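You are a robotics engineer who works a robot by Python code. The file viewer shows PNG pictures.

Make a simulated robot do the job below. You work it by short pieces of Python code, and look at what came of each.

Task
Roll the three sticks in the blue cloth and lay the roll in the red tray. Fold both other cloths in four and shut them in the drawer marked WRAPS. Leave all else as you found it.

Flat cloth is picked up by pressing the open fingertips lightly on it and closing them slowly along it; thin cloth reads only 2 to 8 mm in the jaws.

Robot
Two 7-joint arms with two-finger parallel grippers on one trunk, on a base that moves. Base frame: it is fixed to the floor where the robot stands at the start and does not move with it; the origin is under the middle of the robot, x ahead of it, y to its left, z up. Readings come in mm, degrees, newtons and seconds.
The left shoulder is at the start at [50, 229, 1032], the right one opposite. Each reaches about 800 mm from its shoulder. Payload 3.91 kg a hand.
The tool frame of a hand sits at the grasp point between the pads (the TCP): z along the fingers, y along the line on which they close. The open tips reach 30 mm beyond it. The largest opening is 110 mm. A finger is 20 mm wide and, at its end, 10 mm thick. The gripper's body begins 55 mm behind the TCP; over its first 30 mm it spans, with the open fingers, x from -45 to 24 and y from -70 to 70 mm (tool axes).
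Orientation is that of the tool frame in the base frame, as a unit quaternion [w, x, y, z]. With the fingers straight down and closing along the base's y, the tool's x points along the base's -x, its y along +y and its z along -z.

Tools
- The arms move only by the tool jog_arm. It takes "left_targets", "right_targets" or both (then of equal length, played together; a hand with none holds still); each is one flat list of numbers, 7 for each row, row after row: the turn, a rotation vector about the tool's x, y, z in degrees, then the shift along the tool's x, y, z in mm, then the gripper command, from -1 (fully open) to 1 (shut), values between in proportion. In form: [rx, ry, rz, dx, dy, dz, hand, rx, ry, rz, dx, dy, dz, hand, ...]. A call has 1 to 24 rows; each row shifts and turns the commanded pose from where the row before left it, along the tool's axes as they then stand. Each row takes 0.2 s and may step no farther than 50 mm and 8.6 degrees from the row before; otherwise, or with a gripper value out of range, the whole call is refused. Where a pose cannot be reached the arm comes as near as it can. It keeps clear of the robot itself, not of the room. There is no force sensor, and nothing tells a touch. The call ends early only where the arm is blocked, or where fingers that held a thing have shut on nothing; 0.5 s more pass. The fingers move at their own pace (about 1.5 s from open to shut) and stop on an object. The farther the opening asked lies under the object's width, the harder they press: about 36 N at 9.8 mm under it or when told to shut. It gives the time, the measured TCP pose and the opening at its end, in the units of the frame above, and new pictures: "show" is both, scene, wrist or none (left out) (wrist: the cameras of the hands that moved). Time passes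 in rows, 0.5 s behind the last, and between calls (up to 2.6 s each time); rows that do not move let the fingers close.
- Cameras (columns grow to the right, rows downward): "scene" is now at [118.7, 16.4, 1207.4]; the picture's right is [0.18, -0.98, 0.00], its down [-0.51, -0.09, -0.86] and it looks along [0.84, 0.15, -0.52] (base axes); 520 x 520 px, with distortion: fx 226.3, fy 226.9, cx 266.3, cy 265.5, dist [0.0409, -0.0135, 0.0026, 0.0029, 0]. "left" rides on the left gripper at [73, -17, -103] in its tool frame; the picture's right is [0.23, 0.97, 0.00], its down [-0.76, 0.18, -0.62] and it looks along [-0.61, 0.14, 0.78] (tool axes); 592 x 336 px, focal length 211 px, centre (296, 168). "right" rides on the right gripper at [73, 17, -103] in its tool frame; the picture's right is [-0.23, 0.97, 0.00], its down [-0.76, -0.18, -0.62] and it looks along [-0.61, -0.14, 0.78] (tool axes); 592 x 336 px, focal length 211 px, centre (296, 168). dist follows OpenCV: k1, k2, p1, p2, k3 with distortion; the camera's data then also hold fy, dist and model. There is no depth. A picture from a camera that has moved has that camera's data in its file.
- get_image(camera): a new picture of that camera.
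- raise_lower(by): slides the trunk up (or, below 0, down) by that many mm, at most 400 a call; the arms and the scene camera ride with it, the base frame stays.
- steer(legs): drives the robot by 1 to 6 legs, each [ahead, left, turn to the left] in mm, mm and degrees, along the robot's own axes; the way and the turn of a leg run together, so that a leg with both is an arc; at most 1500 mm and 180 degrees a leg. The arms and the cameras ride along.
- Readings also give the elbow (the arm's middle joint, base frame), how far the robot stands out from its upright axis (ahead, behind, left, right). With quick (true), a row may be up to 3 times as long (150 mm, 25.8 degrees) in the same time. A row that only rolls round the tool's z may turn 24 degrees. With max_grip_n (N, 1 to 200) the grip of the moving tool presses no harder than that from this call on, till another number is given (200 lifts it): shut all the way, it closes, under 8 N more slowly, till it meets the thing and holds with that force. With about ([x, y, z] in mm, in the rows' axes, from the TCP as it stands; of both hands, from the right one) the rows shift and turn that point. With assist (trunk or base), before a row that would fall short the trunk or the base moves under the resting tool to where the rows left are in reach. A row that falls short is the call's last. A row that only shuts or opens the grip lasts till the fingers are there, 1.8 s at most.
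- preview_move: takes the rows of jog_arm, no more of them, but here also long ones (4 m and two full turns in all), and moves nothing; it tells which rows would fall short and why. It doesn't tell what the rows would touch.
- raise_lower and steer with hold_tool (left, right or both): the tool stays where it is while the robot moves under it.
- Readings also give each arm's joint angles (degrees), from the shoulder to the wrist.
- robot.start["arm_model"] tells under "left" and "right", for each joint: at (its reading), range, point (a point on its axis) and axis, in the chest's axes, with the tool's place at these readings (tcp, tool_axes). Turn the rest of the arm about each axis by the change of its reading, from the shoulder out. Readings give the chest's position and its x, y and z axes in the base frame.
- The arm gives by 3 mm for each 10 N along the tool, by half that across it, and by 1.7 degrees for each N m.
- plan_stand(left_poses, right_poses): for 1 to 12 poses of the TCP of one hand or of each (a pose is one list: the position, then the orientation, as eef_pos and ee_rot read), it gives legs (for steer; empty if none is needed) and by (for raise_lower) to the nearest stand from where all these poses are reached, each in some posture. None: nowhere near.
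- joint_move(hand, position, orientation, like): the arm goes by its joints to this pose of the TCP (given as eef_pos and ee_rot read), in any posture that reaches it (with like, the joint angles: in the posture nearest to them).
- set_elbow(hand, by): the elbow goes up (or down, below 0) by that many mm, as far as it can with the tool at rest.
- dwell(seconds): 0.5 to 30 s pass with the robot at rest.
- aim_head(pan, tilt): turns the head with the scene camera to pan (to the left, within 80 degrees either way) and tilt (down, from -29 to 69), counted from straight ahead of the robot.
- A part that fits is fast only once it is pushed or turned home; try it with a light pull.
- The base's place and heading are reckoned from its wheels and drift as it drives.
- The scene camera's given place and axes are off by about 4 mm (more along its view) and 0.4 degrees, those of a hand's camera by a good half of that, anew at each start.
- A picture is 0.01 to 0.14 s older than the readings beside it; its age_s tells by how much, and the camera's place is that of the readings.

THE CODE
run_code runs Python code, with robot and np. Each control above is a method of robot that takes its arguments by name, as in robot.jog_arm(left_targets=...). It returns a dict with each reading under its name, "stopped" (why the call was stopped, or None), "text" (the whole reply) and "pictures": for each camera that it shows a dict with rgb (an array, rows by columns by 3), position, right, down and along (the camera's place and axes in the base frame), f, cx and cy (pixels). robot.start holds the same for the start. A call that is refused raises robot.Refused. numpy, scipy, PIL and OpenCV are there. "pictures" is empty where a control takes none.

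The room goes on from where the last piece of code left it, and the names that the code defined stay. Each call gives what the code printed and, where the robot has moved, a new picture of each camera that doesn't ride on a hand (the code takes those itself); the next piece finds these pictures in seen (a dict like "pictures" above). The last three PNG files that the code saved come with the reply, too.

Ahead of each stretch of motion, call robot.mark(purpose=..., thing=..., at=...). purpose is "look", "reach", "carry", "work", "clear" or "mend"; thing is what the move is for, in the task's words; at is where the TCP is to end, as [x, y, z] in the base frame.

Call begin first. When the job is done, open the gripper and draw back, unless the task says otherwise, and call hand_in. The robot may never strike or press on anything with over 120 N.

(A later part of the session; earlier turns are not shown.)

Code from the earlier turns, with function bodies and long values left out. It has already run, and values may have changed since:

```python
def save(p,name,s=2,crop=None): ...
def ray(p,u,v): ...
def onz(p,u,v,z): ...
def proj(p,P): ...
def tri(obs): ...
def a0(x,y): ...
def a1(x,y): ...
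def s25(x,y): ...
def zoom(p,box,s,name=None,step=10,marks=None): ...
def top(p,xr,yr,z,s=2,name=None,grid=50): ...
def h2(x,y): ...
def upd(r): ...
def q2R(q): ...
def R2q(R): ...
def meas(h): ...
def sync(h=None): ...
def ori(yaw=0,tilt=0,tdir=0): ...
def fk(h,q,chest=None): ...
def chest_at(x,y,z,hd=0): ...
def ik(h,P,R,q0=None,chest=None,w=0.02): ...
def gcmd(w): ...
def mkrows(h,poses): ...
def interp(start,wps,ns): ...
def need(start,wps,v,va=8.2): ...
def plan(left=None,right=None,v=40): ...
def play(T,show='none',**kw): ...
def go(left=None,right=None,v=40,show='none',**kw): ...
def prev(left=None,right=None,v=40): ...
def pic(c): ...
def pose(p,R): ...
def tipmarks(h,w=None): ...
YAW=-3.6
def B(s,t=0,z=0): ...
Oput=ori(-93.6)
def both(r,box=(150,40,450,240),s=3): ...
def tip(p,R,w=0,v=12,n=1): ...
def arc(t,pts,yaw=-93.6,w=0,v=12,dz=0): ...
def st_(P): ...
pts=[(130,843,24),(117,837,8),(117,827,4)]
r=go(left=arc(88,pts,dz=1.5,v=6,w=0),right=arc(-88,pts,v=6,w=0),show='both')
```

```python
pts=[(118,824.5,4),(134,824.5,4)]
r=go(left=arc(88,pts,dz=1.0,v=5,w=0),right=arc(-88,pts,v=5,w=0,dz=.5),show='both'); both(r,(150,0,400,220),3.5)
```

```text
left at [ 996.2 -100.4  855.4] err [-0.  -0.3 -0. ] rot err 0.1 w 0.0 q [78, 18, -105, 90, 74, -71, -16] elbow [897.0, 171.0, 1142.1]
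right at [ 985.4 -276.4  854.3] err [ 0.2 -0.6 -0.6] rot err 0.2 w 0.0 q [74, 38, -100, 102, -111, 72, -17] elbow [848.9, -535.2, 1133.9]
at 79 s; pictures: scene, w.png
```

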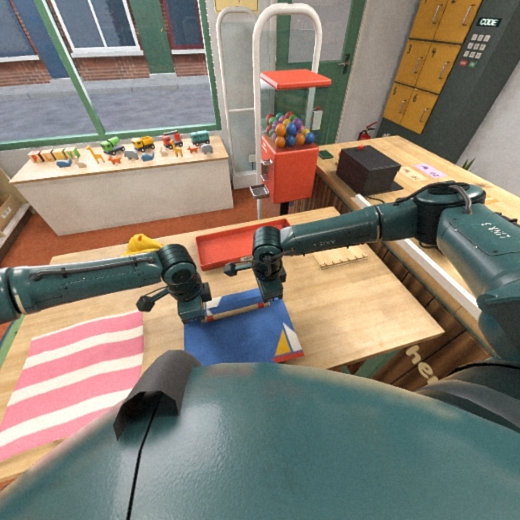

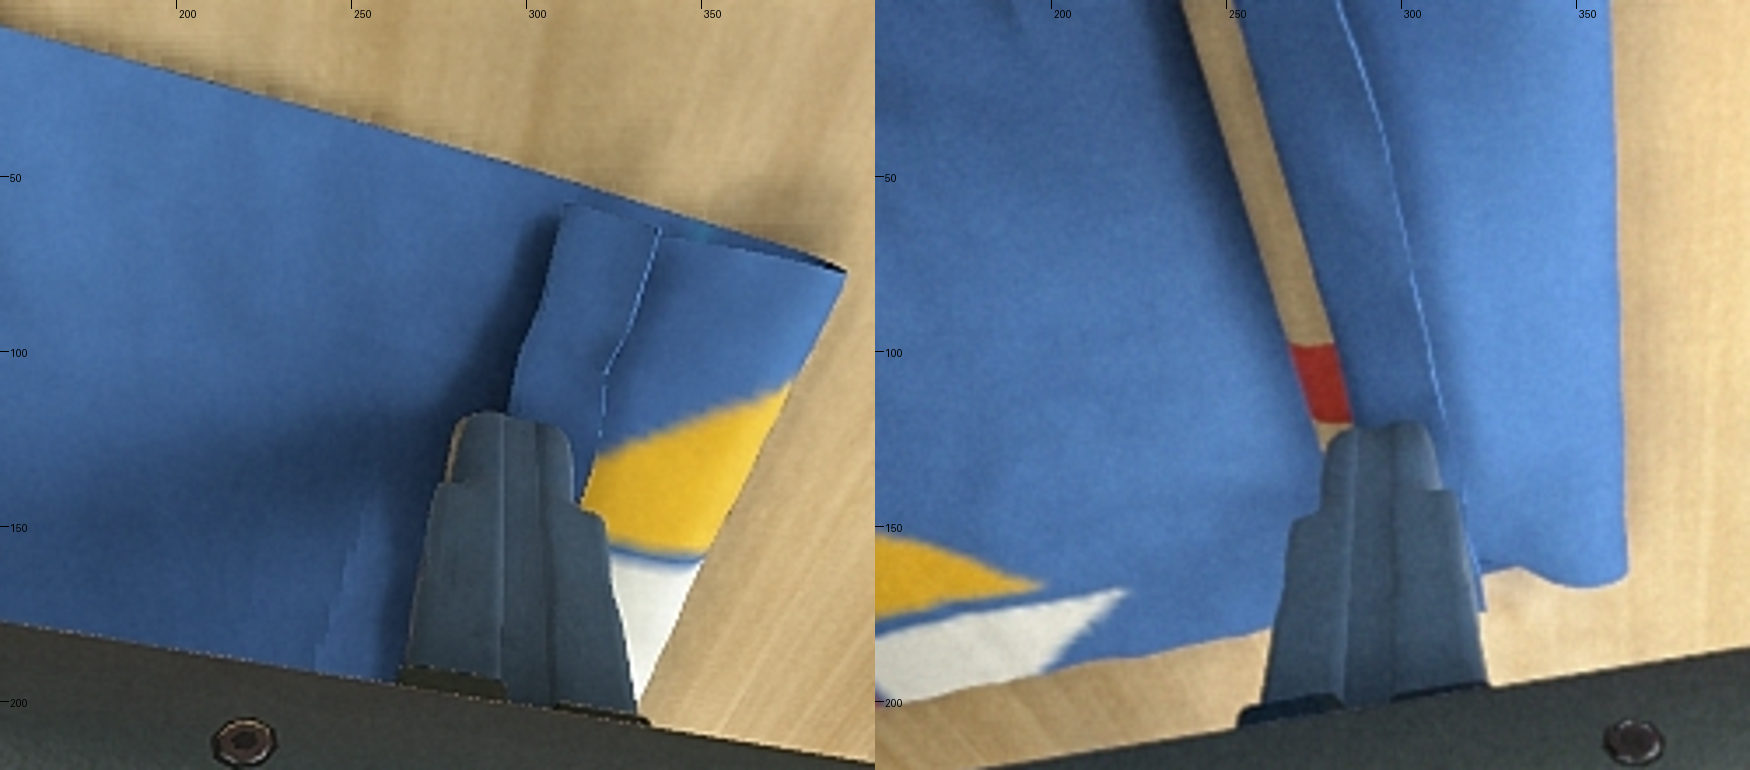

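```python
pts=[(124,823,4),(124,820.5,4)]
r=go(left=arc(88,pts,dz=1.0,v=5,w=0),right=arc(-88,pts,v=5,w=0,dz=.3))
pts=[(140,820.5,4)]
r=go(left=arc(88,pts,dz=1.0,v=5,w=0),right=arc(-88,pts,v=5,w=0,dz=.3),show='both'); both(r,(150,0,400,220),3.5)
```

```text
left at [1005.9 -101.6  853.1] err [-0.3 -0.8  1.7] rot err 0.1 w 0.0 q [78, 17, -105, 88, 75, -70, -18] elbow [897.1, 167.1, 1140.0]
right at [ 995.5 -276.8  851.6] err [ 0.4 -0.4  0.9] rot err 0.2 w 0.0 q [74, 37, -100, 100, -111, 72, -19] elbow [851.1, -530.9, 1133.0]
left at [ 990.4 -100.2  853.7] err [ 0.2 -0.4  2.3] rot err 0.1 w 0.0 q [78, 18, -105, 92, 73, -71, -15] elbow [896.1, 172.8, 1140.1]
right at [ 979.4 -275.7  852.2] err [ 0.2 -0.3  1.5] rot err 0.2 w 0.0 q [74, 38, -100, 103, -112, 72, -16] elbow [848.0, -536.0, 1131.9]
at 81 s; pictures: scene, w.png
```

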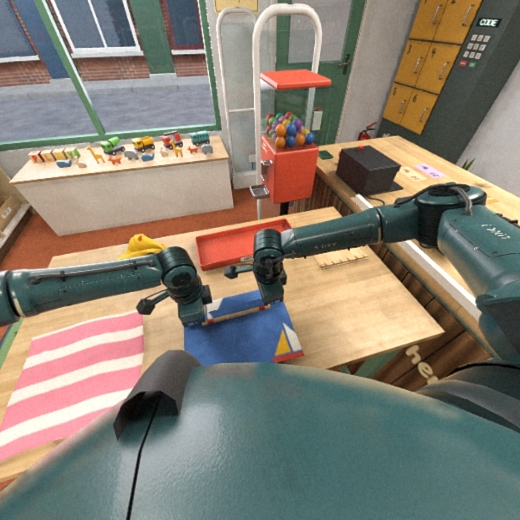

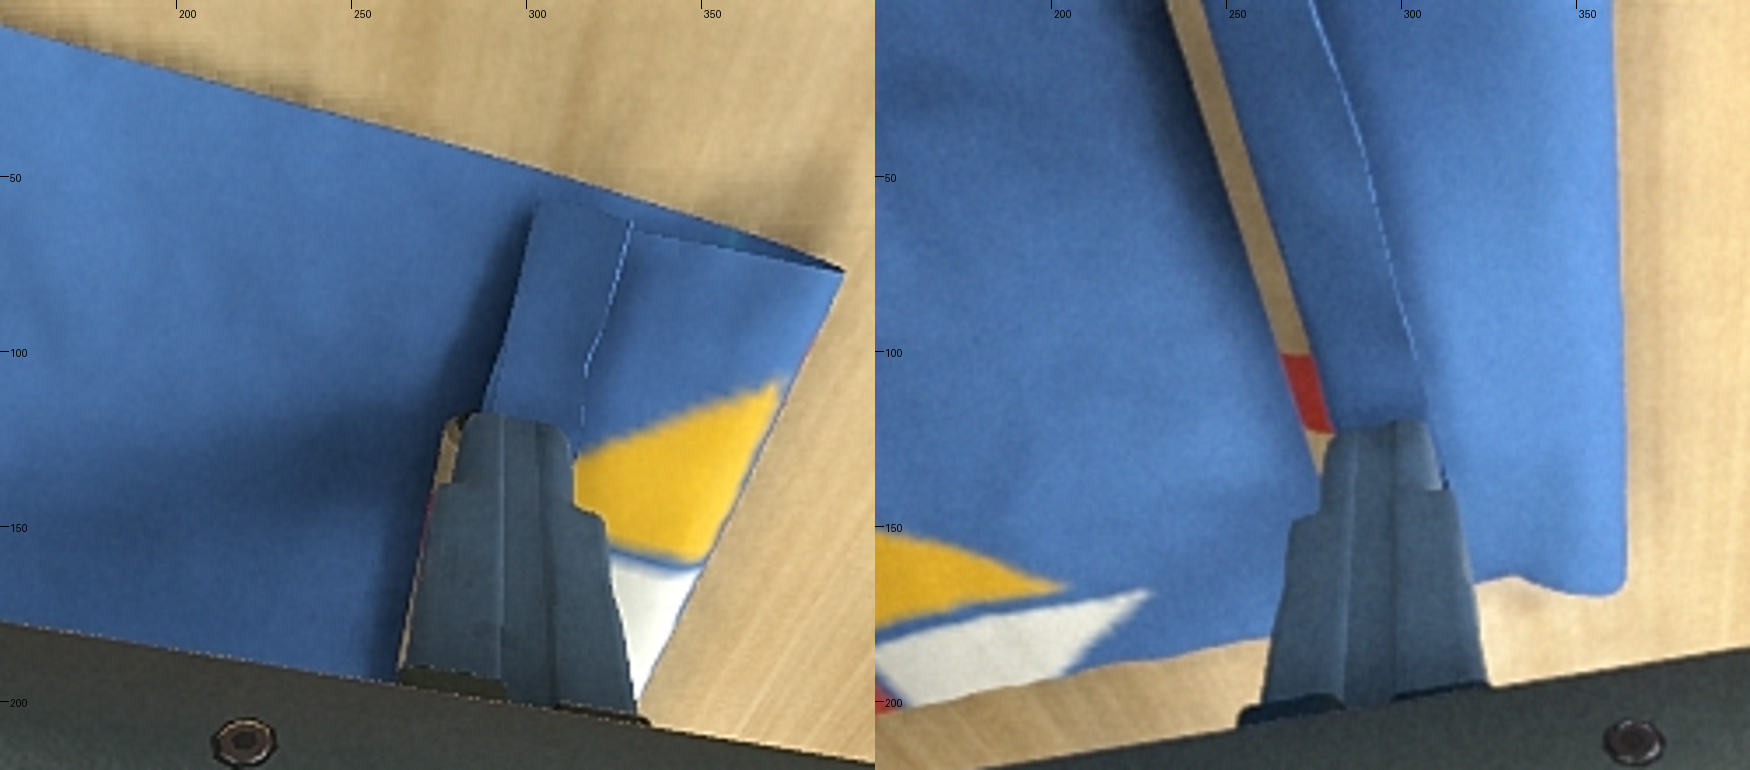

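```python
robot.mark(purpose="reach",thing="near edge of the blue cloth",at=B(277,-95,832).tolist())
wl=[(B(142,88,875),Oput,10,12),(B(276,95,862),Oput,34)]
wr=[(B(142,-88,875),Oput,10,12),(B(276,-95,862),Oput,34)]
pr=prev(left=wl,right=wr)
if 'every row' in pr['text']:
    r=go(left=wl,right=wr,show='both')
    Lp=r['pictures']['left'];Rp=r['pictures']['right'];Sp=r['pictures']['scene']
    zoom(Lp,(0,0,592,336),2.5,'l.png',step=50,marks=[B(300,t,803) for t in(138,95,50,0)])
    zoom(Rp,(0,0,592,336),2.5,'r.png',step=50,marks=[B(300,t,803) for t in(-138,-95,-50,0)])
    top(Sp,(800,1250),(-450,50),815,2,'c.png')
```

```text
7 rows; every row is in reach
left at [856.6 -84.5 862.6] err [-0.4 -0.1  0.6] rot err 0.3 w 34.1 q [77, 24, -109, 118, 68, -75, 6] elbow [886.1, 202.0, 1139.0]
right at [ 845.  -274.6  861.4] err [-0.1 -0.6 -0.6] rot err 0.1 w 34.1 q [71, 44, -105, 128, -119, 77, 2] elbow [823.0, -564.9, 1128.1]
at 83 s; pictures: scene, l.png, r.png, c.png
```

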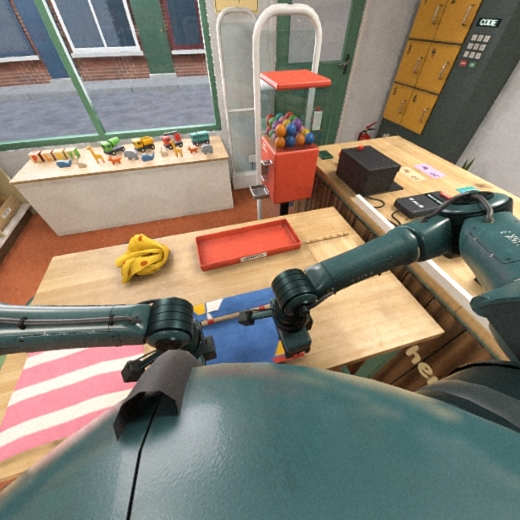

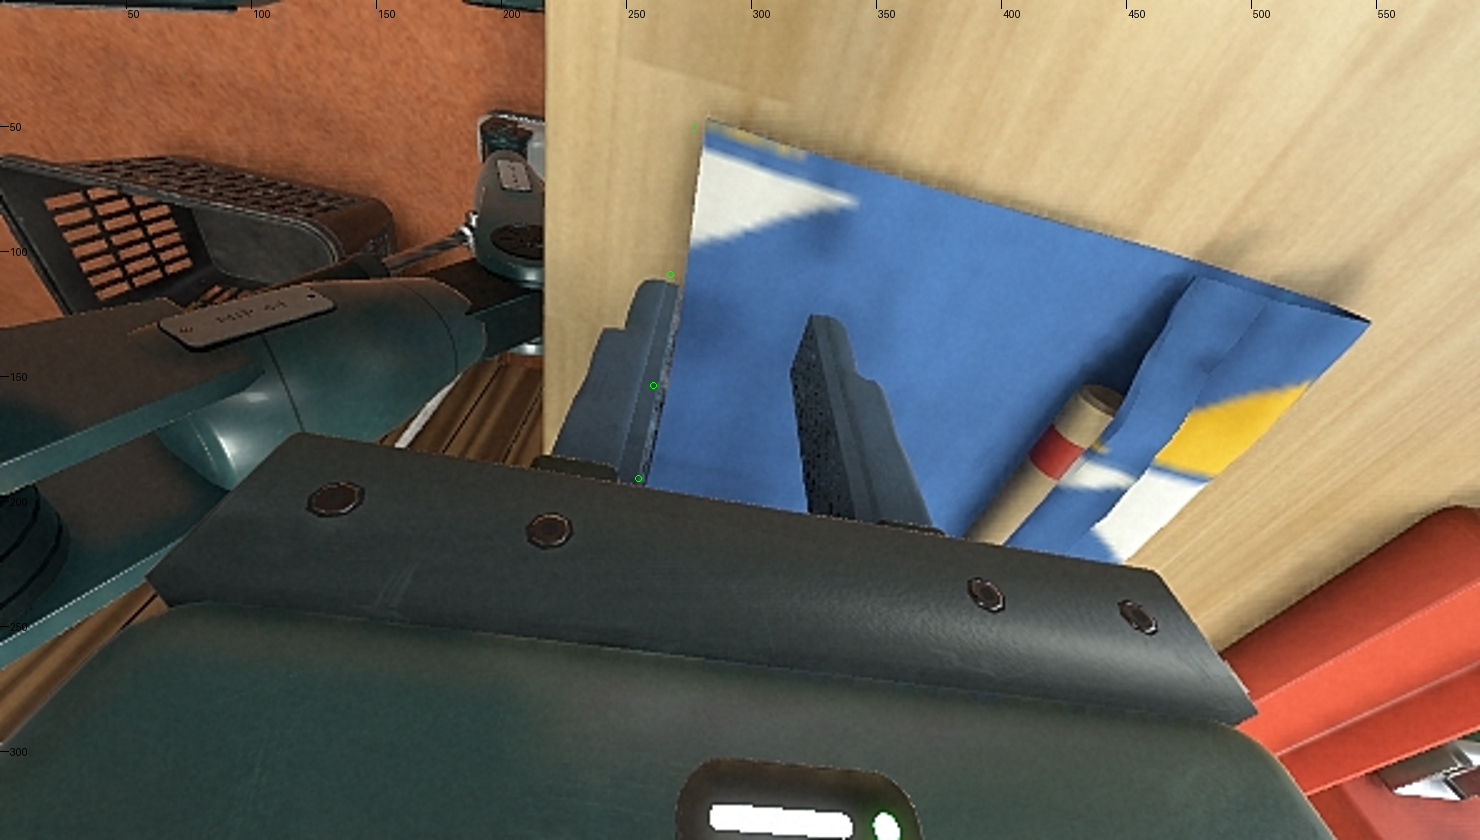

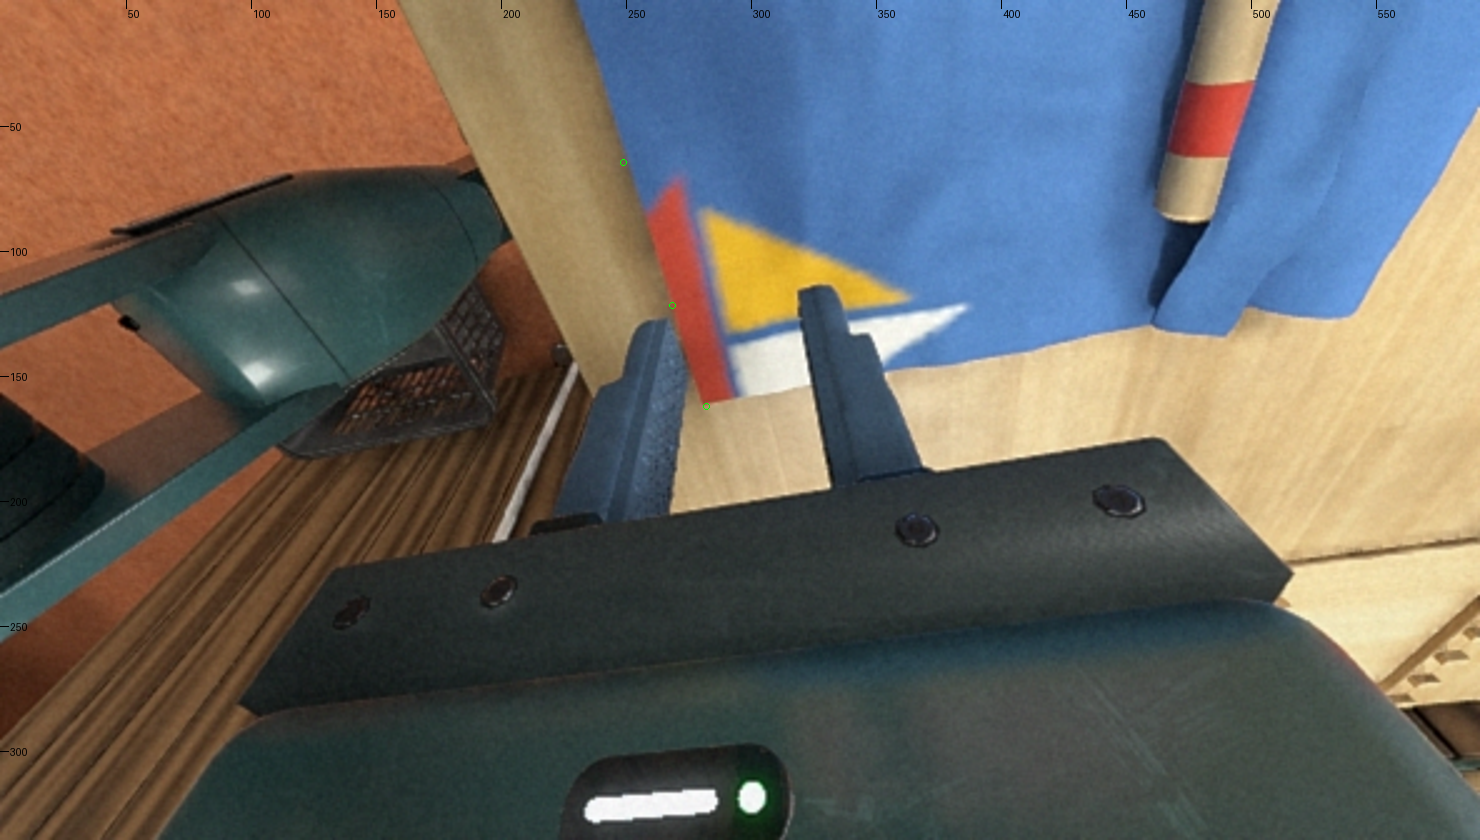

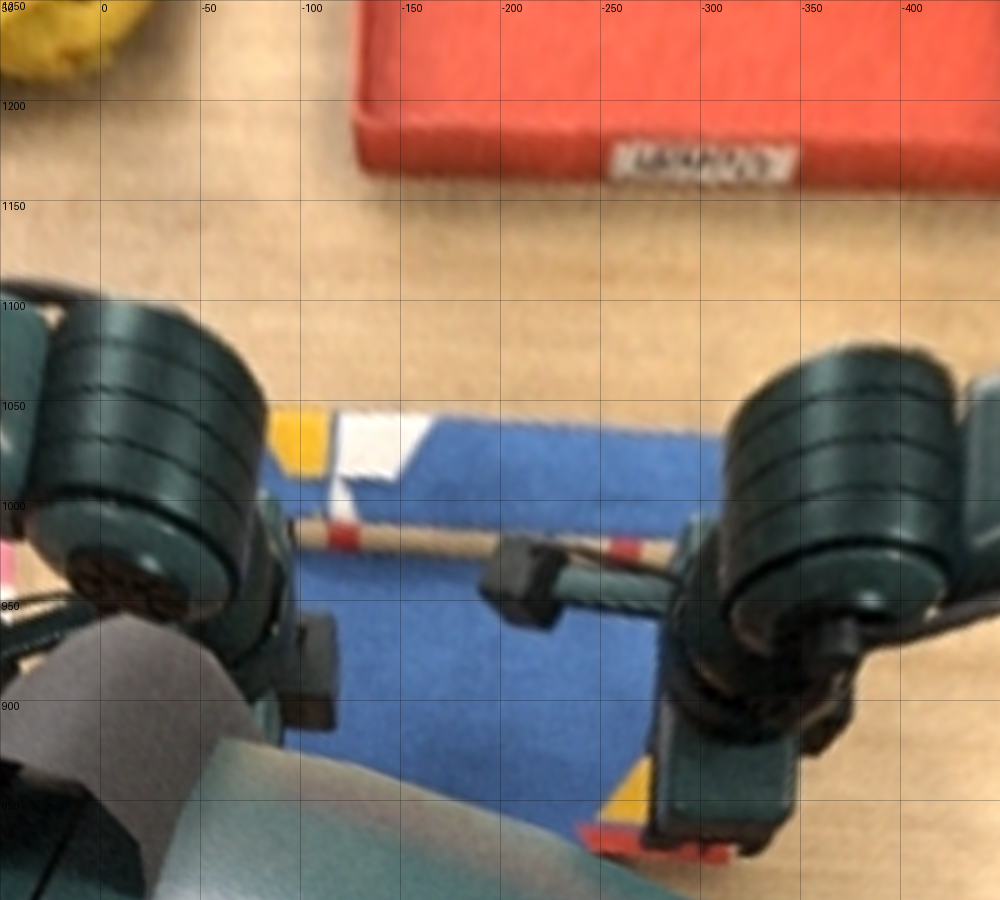

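```python
print(st_(onz(Lp,*s25(680,290),803)),st_(onz(Rp,*s25(672,300),803)))
sl,sr=296.7-7,299.8-7
r=go(left=[(B(sl,95,842),None,20,12),(B(sl,95,831),None,20,3)],right=[(B(sr,-95,842),None,20,12),(B(sr,-95,830),None,20,3)],show='wrist'); both(r)
```

```text
[296.1  90.1 803. ] [299.3 -93.2 803. ]
left at [843.  -83.8 833.5] err [-0.3 -0.3  2.5] rot err 0.3 w 19.8 q [74, 23, -112, 117, 62, -73, 8] elbow [882.1, 199.0, 1119.9]
right at [ 828.4 -272.6  832. ] err [0.1 0.3 2. ] rot err 0.3 w 19.8 q [66, 43, -108, 127, -125, 75, 5] elbow [819.0, -560.0, 1108.9]
at 85 s; pictures: scene, w.png
```

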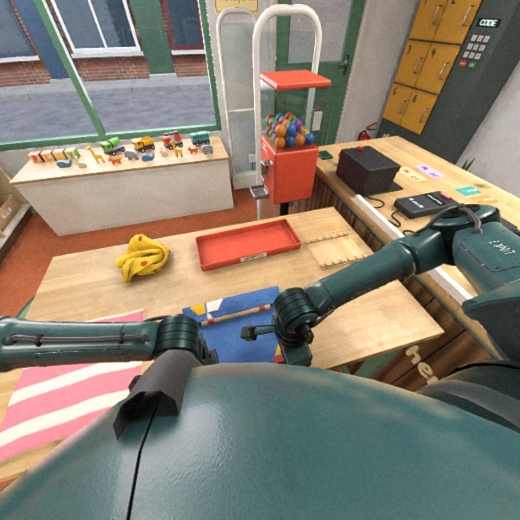

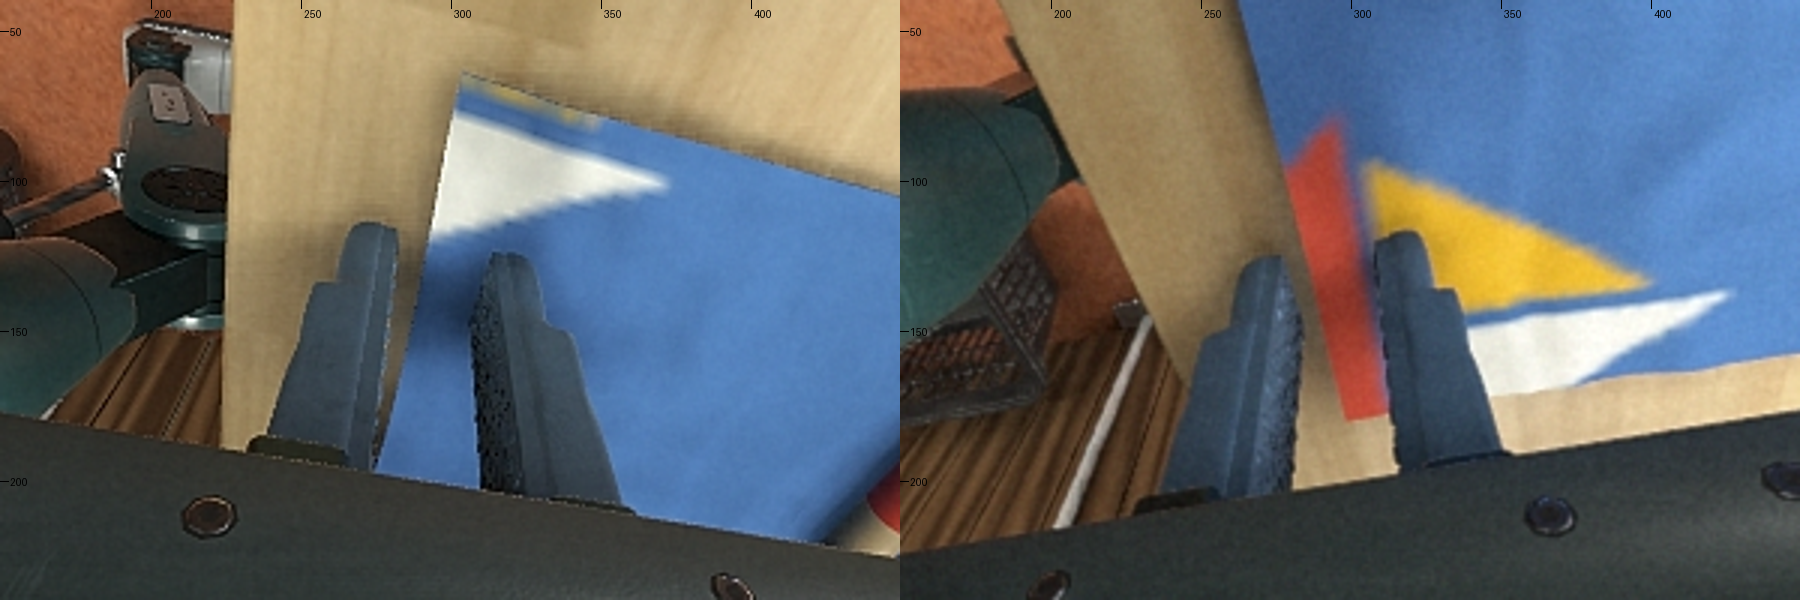

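```python
robot.mark(purpose="work",thing="blue cloth: wind the near part round the sticks",at=B(75,-95,840).tolist())
r=go(left=[(B(sl-9,95,831.3),None,0,10,4),(None,None,0,10,2)],right=[(B(sr-9,-95,830),None,0,10,4),(None,None,0,10,2)],show='wrist'); both(r,(200,50,400,200),4.5)
```

```text
left at [850.1 -84.9 833.4] err [-2.2 -0.8  2.1] rot err 0.2 w 0.0 q [74, 23, -112, 116, 64, -73, 6] elbow [881.9, 197.8, 1121.0]
right at [ 836.6 -273.2  832.2] err [-0.7  0.3  2.2] rot err 0.3 w 7.1 q [67, 43, -107, 126, -124, 75, 3] elbow [820.1, -560.1, 1111.0]
at 86 s; pictures: scene, w.png
```

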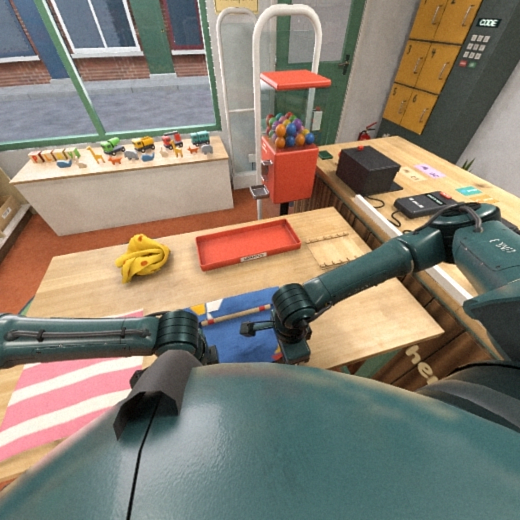

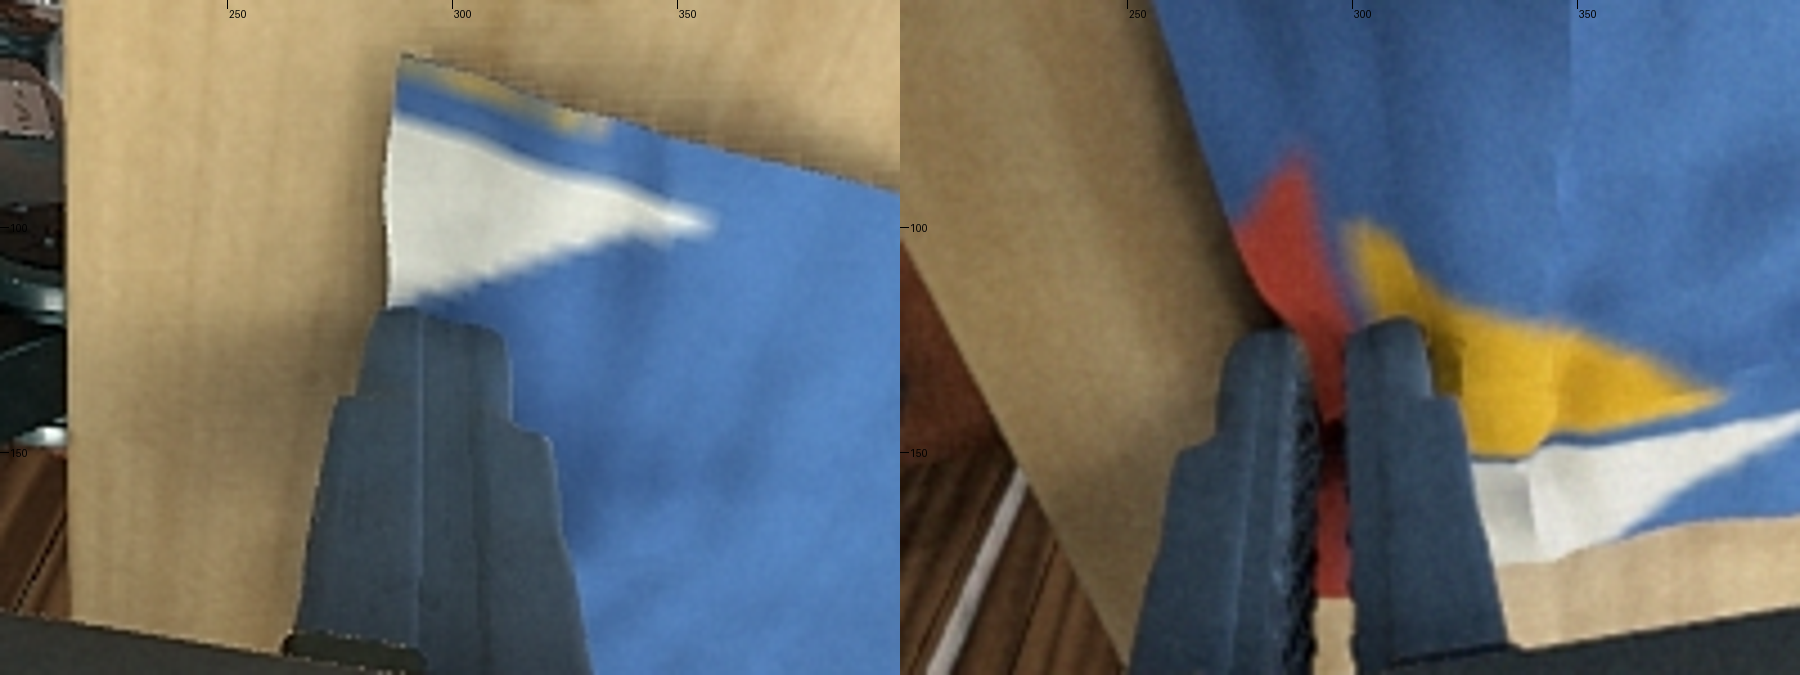

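```python
robot.mark(purpose="mend",thing="near edge of the blue cloth, pinched anew",at=B(276,-95,830).tolist())
r=go(left=[(B(sl-9,95,838),None,4,4),(B(274,95,842),None,33,5,3)],right=[(B(sr-9,-95,838),None,12,4),(B(277,-95,842),None,33,5,3)],show='wrist'); both(r,(200,50,400,200),4.5)
```

```text
left at [858.1 -84.5 842.1] err [-0.9 -0.   0.1] rot err 0.2 w 32.5 q [75, 23, -110, 115, 65, -73, 5] elbow [882.9, 200.1, 1127.1]
right at [ 844.5 -274.7  840.6] err [ 0.4 -0.8 -1.4] rot err 0.2 w 32.5 q [68, 44, -106, 126, -122, 76, 2] elbow [821.1, -562.0, 1116.2]
at 87 s; pictures: scene, w.png
```

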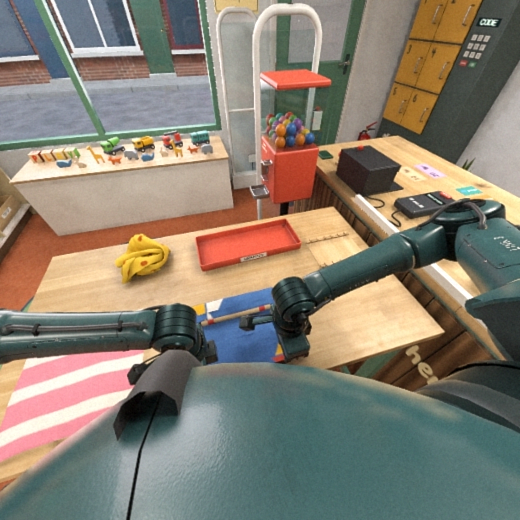

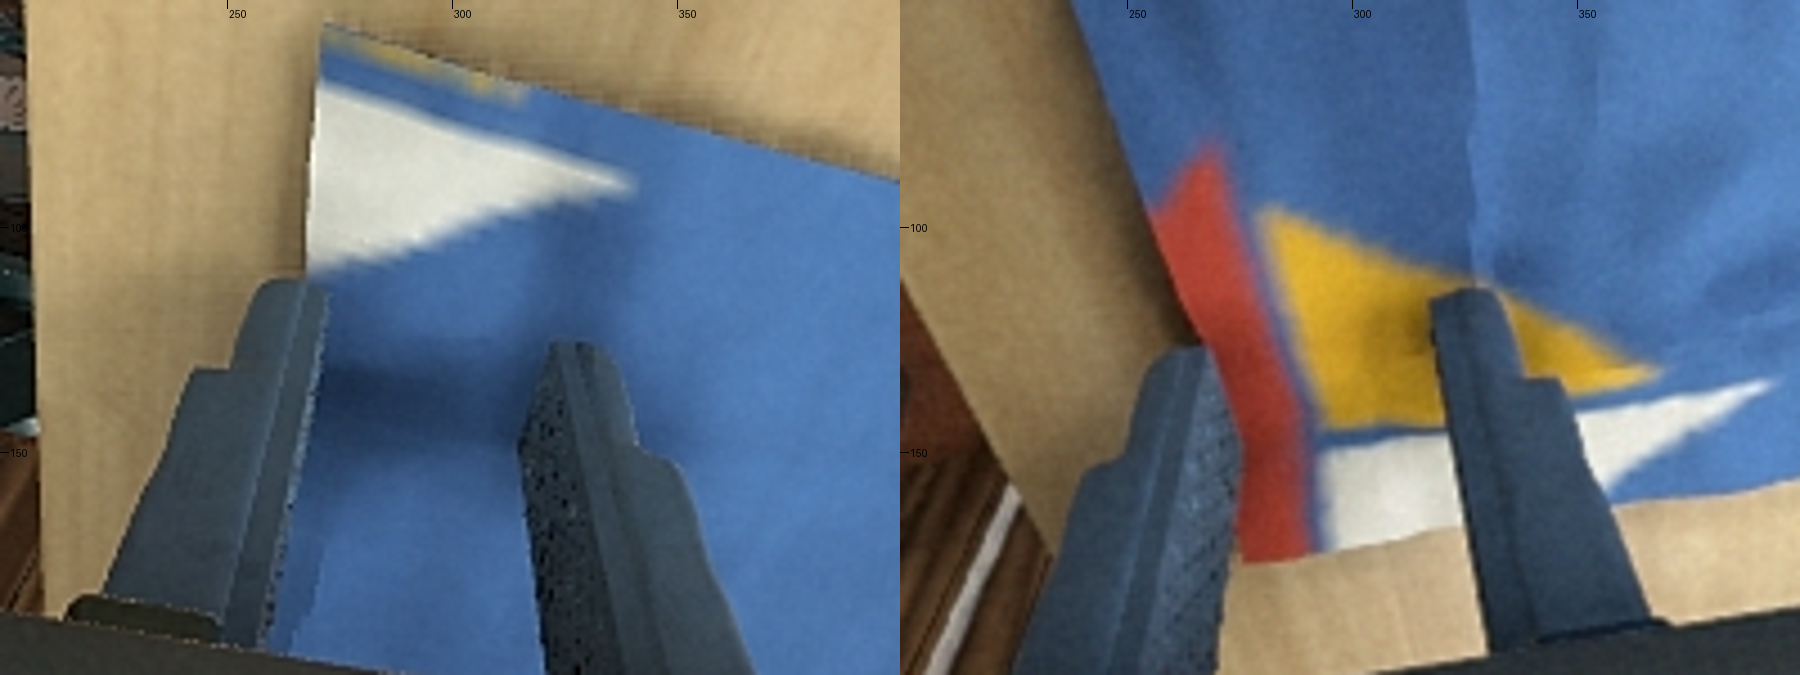

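```python
go(left=[(B(274,95,831),None,33,3)],right=[(B(274,-95,830),None,33,3)])
r=go(left=[(B(258.5,95,831.3),None,0,10,6),(None,None,0,10,2)],right=[(B(258.5,-95,830),None,0,10,6),(None,None,0,10,2)],show='wrist'); both(r,(200,50,400,200),4.5)
```

```text
left at [858.6 -84.9 833.5] err [-0.4 -0.4  2.5] rot err 0.1 w 32.5 q [74, 23, -111, 114, 64, -72, 5] elbow [882.1, 198.0, 1121.8]
right at [ 846.8 -274.7  832. ] err [-0.3 -0.6  2. ] rot err 0.1 w 32.5 q [67, 43, -106, 124, -123, 74, 2] elbow [820.0, -560.1, 1112.0]
left at [872.2 -86.4 833.6] err [-2.3 -0.9  2.3] rot err 0.5 w 1.9 q [74, 23, -110, 112, 66, -72, 2] elbow [883.0, 198.0, 1122.9]
right at [ 861.4 -274.8  832.5] err [-1.1  0.3  2.5] rot err 0.4 w 1.9 q [69, 43, -107, 122, -121, 73, 0] elbow [824.9, -557.9, 1118.0]
at 90 s; pictures: scene, w.png
```

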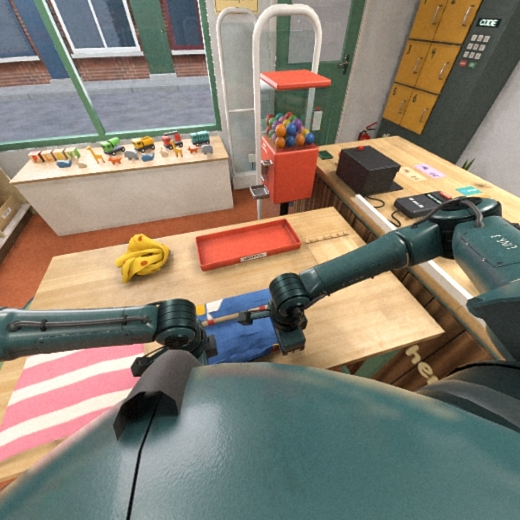

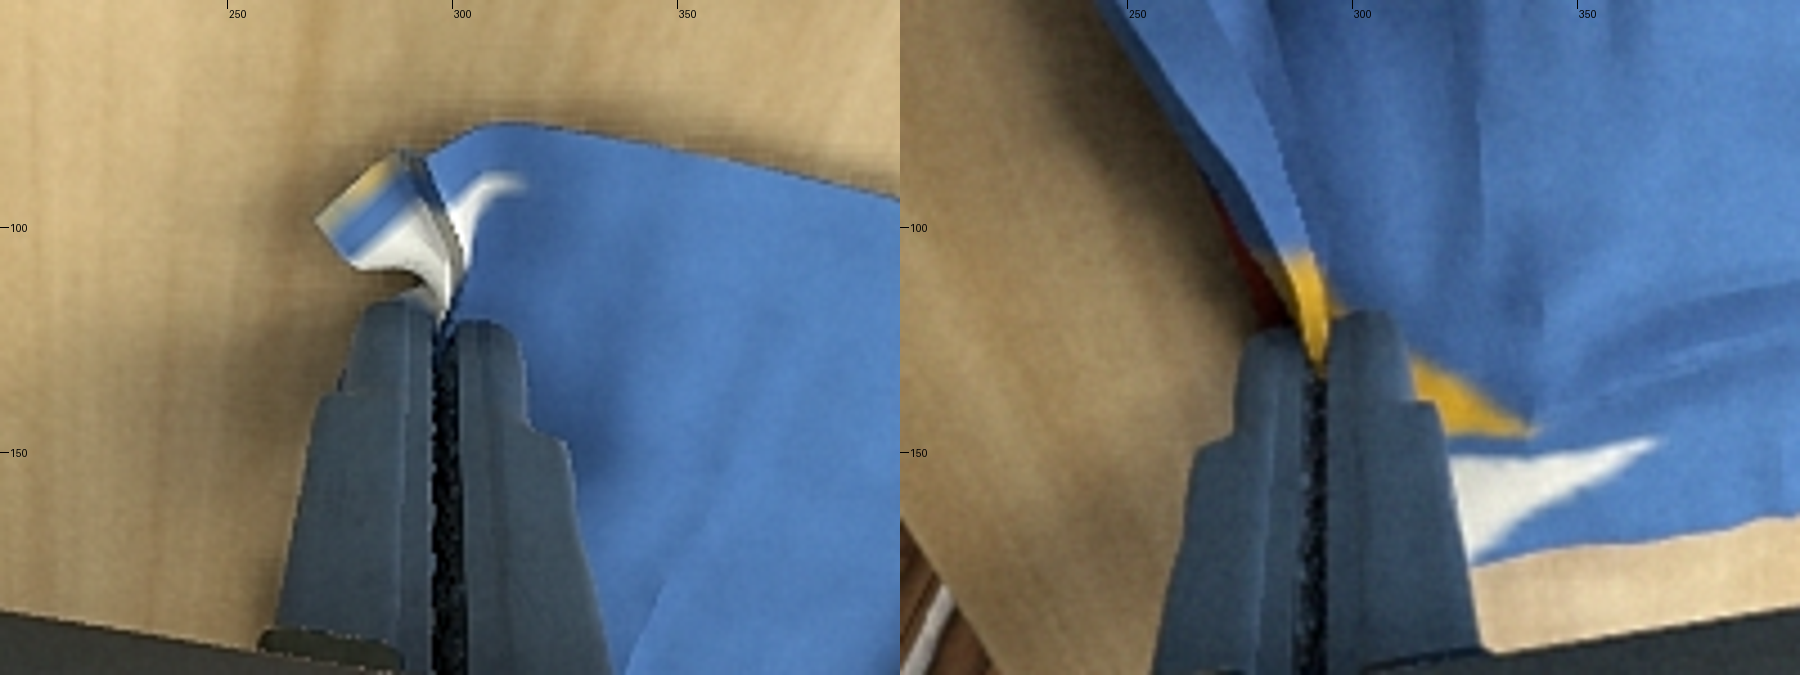

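```python
pts=[(256,825,0),(243,857,-2),(204,896,-6),(153,910,-10),(104,898,-14),(70,865,-18),(56,832,-20)]
wl=arc(95,pts,dz=1.5,v=22); wr=arc(-95,pts,v=22)
pr=prev(left=wl,right=wr)
if 'every row' in pr['text']:
    r=go(left=wl,right=wr,show='both'); both(r,(50,0,450,260),2.3)
    zoom(r['pictures']['scene'],(160,230,320,370),7,'a.png')
```

```text
18 rows; every row is in reach
left at [1085.8  -99.9  861.4] err [-1.  -1.1 -0.3] rot err 0.2 w 1.9 q [74, -9, -97, 21, 98, -91, -64] elbow [893.1, 27.9, 1125.1]
right at [1074.6 -288.7  859.1] err [-0.3 -0.3 -1.1] rot err 0.1 w 1.9 q [74, 18, -95, 51, -83, 89, -54] elbow [891.9, -437.8, 1127.0]
at 94 s; pictures: scene, w.png, a.png
```

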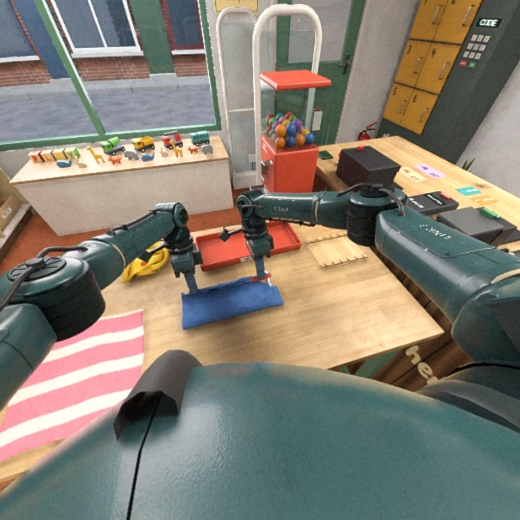

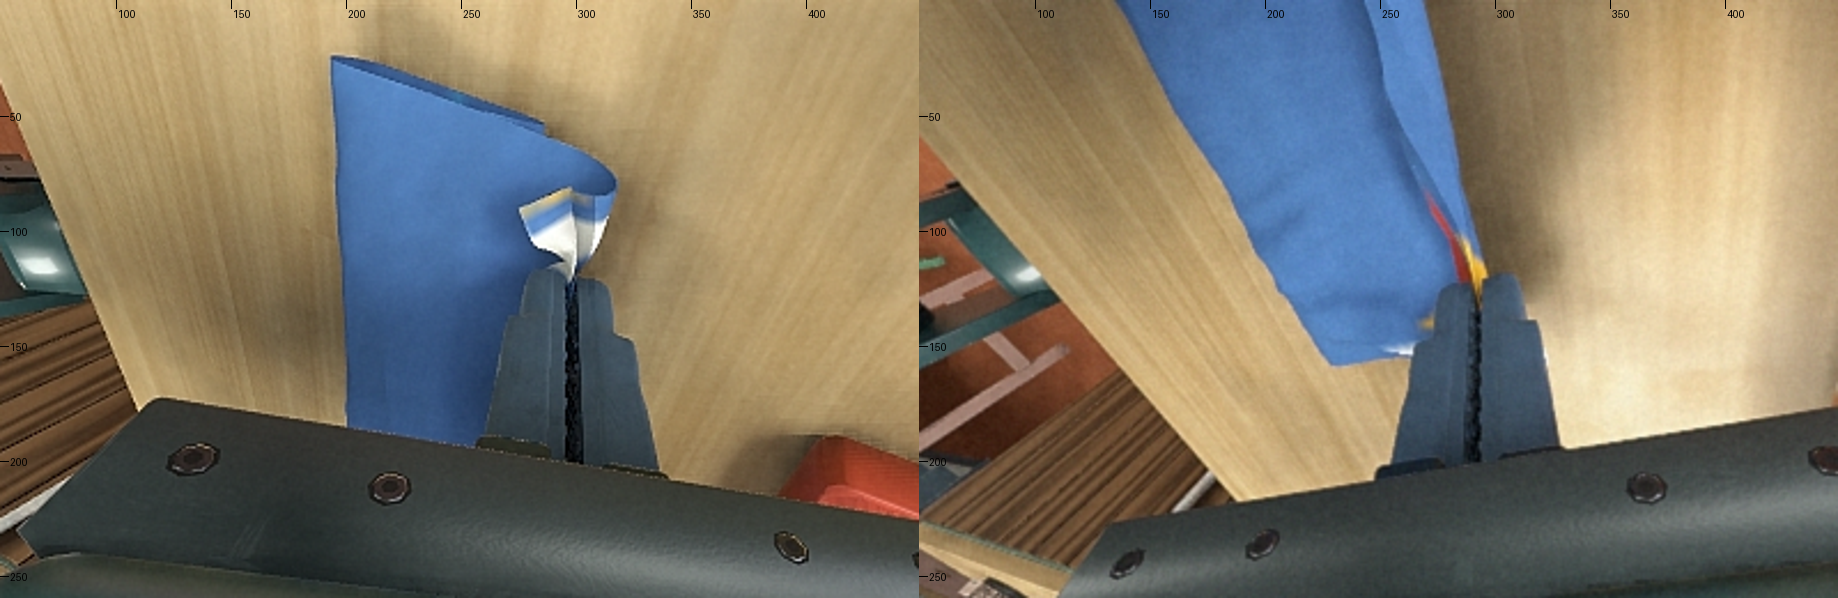

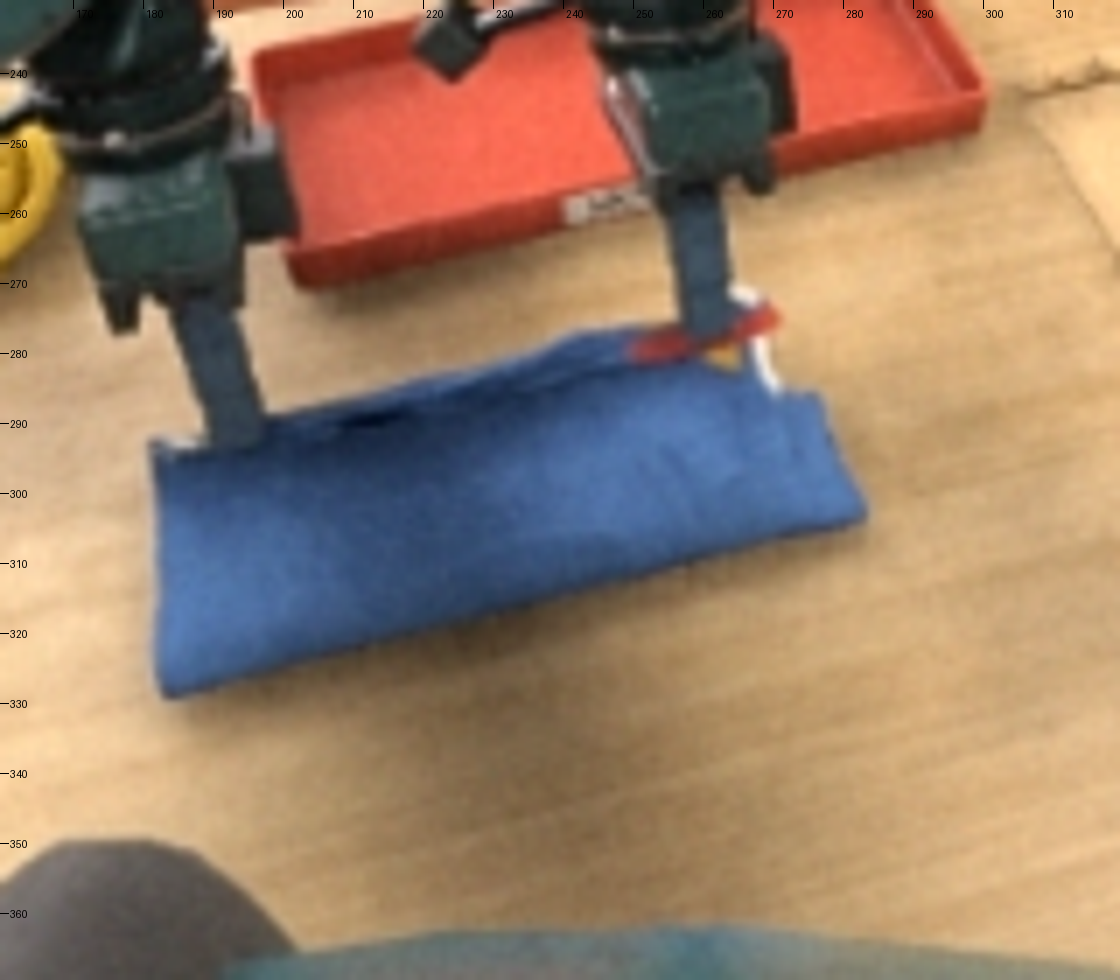

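```python
Lp=r['pictures']['left'];Rp=r['pictures']['right'];Sp=r['pictures']['scene']
print([st_(onz(Sp,u,v,810)) for u,v in [(183,329),(205,323.5),(232,316),(260,309),(283,304)]])
print([st_(onz(Lp,u,v,812)) for u,v in [(193.5,25),(197,100),(200.5,180),(286,55)]])
print([st_(onz(Rp,u,v,812)) for u,v in [(134,0),(183,80),(205,125),(229,158)]])
```

```text
[array([147.3, 136.8, 810. ]), array([148.2,  80.6, 810. ]), array([147. ,   7.9, 810. ]), array([147.8, -70.9, 810. ]), array([ 150.7, -137.6,  810. ])]
[array([157.3, 135.3, 812. ]), array([158.3,  77.3, 812. ]), array([160.4, -23.3, 812. ]), array([ 82.9, 136.1, 812. ])]
[array([161.4,   3.2, 812. ]), array([156.6, -52. , 812. ]), array([159.8, -94.6, 812. ]), array([ 151.8, -134.9,  812. ])]
at 94 s; pictures: none, as the robot has not moved
```

```python
pts=[(57,820,-18),(61,810,-15)]
go(left=arc(95,pts,dz=1.5,v=8),right=arc(-95,pts,v=8))
robot.mark(purpose="clear",thing="blue cloth",at=B(55,-95,880).tolist())
go(left=arc(95,[(55,812,-14)],dz=1.5,v=8,w=22)+[(None,None,22,10,1)],right=arc(-95,[(55,812,-14)],v=8,w=22)+[(None,None,22,10,1)])
robot.mark(purpose="reach",thing="the roll",at=B(119,0,836).tolist())
r=go(left=[(B(50,97,885),ori(-93.6,-8,YAW),30,20),((1020,130,960),ori(-93.6),40)],right=[(B(50,-95,885),ori(-93.6,-8,YAW),40,20),(B(119,0,890),Oput,92)],show='both')
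Rp=r['pictures']['right'];Sp=r['pictures']['scene'];Lp=r['pictures']['left']
zoom(Rp,(0,0,592,336),2.5,'r.png',step=50);zoom(Lp,(0,0,592,336),2.5,'l.png',step=50); top(Sp,(900,1400),(-520,0),812,2,'c.png')
```

```text
left at [1079.2  -99.1  839.8] err [-0.1 -0.8 -0.7] rot err 0.2 w 1.9 q [73, -2, -98, 36, 95, -84, -56] elbow [897.0, 65.1, 1116.7]
right at [1067.8 -287.9  838.1] err [ 0.4  0.1 -0.9] rot err 0.3 w 1.9 q [73, 21, -96, 58, -87, 82, -50] elbow [885.1, -455.1, 1121.1]
left at [1084.8  -98.3  841.7] err [-0.   0.4 -0.9] rot err 0.2 w 22.0 q [73, -2, -98, 35, 94, -84, -56] elbow [898.0, 63.0, 1119.0]
right at [1073.1 -288.9  840. ] err [ 0.2 -0.6 -1.1] rot err 0.1 w 22.0 q [73, 21, -96, 58, -88, 82, -50] elbow [885.9, -454.0, 1123.0]
left at [1019.5  129.3  959.2] err [-0.5 -0.7 -0.8] rot err 0.3 w 38.8 q [91, 53, -102, 100, 88, -79, -47] elbow [805.0, 331.9, 1207.8]
right at [1007.8 -189.5  888.4] err [ 0.1 -0.5 -1.6] rot err 0.1 w 92.4 q [78, 22, -98, 90, -101, 78, -16] elbow [891.1, -458.0, 1147.0]
at 99 s; pictures: scene, r.png, l.png, c.png
```

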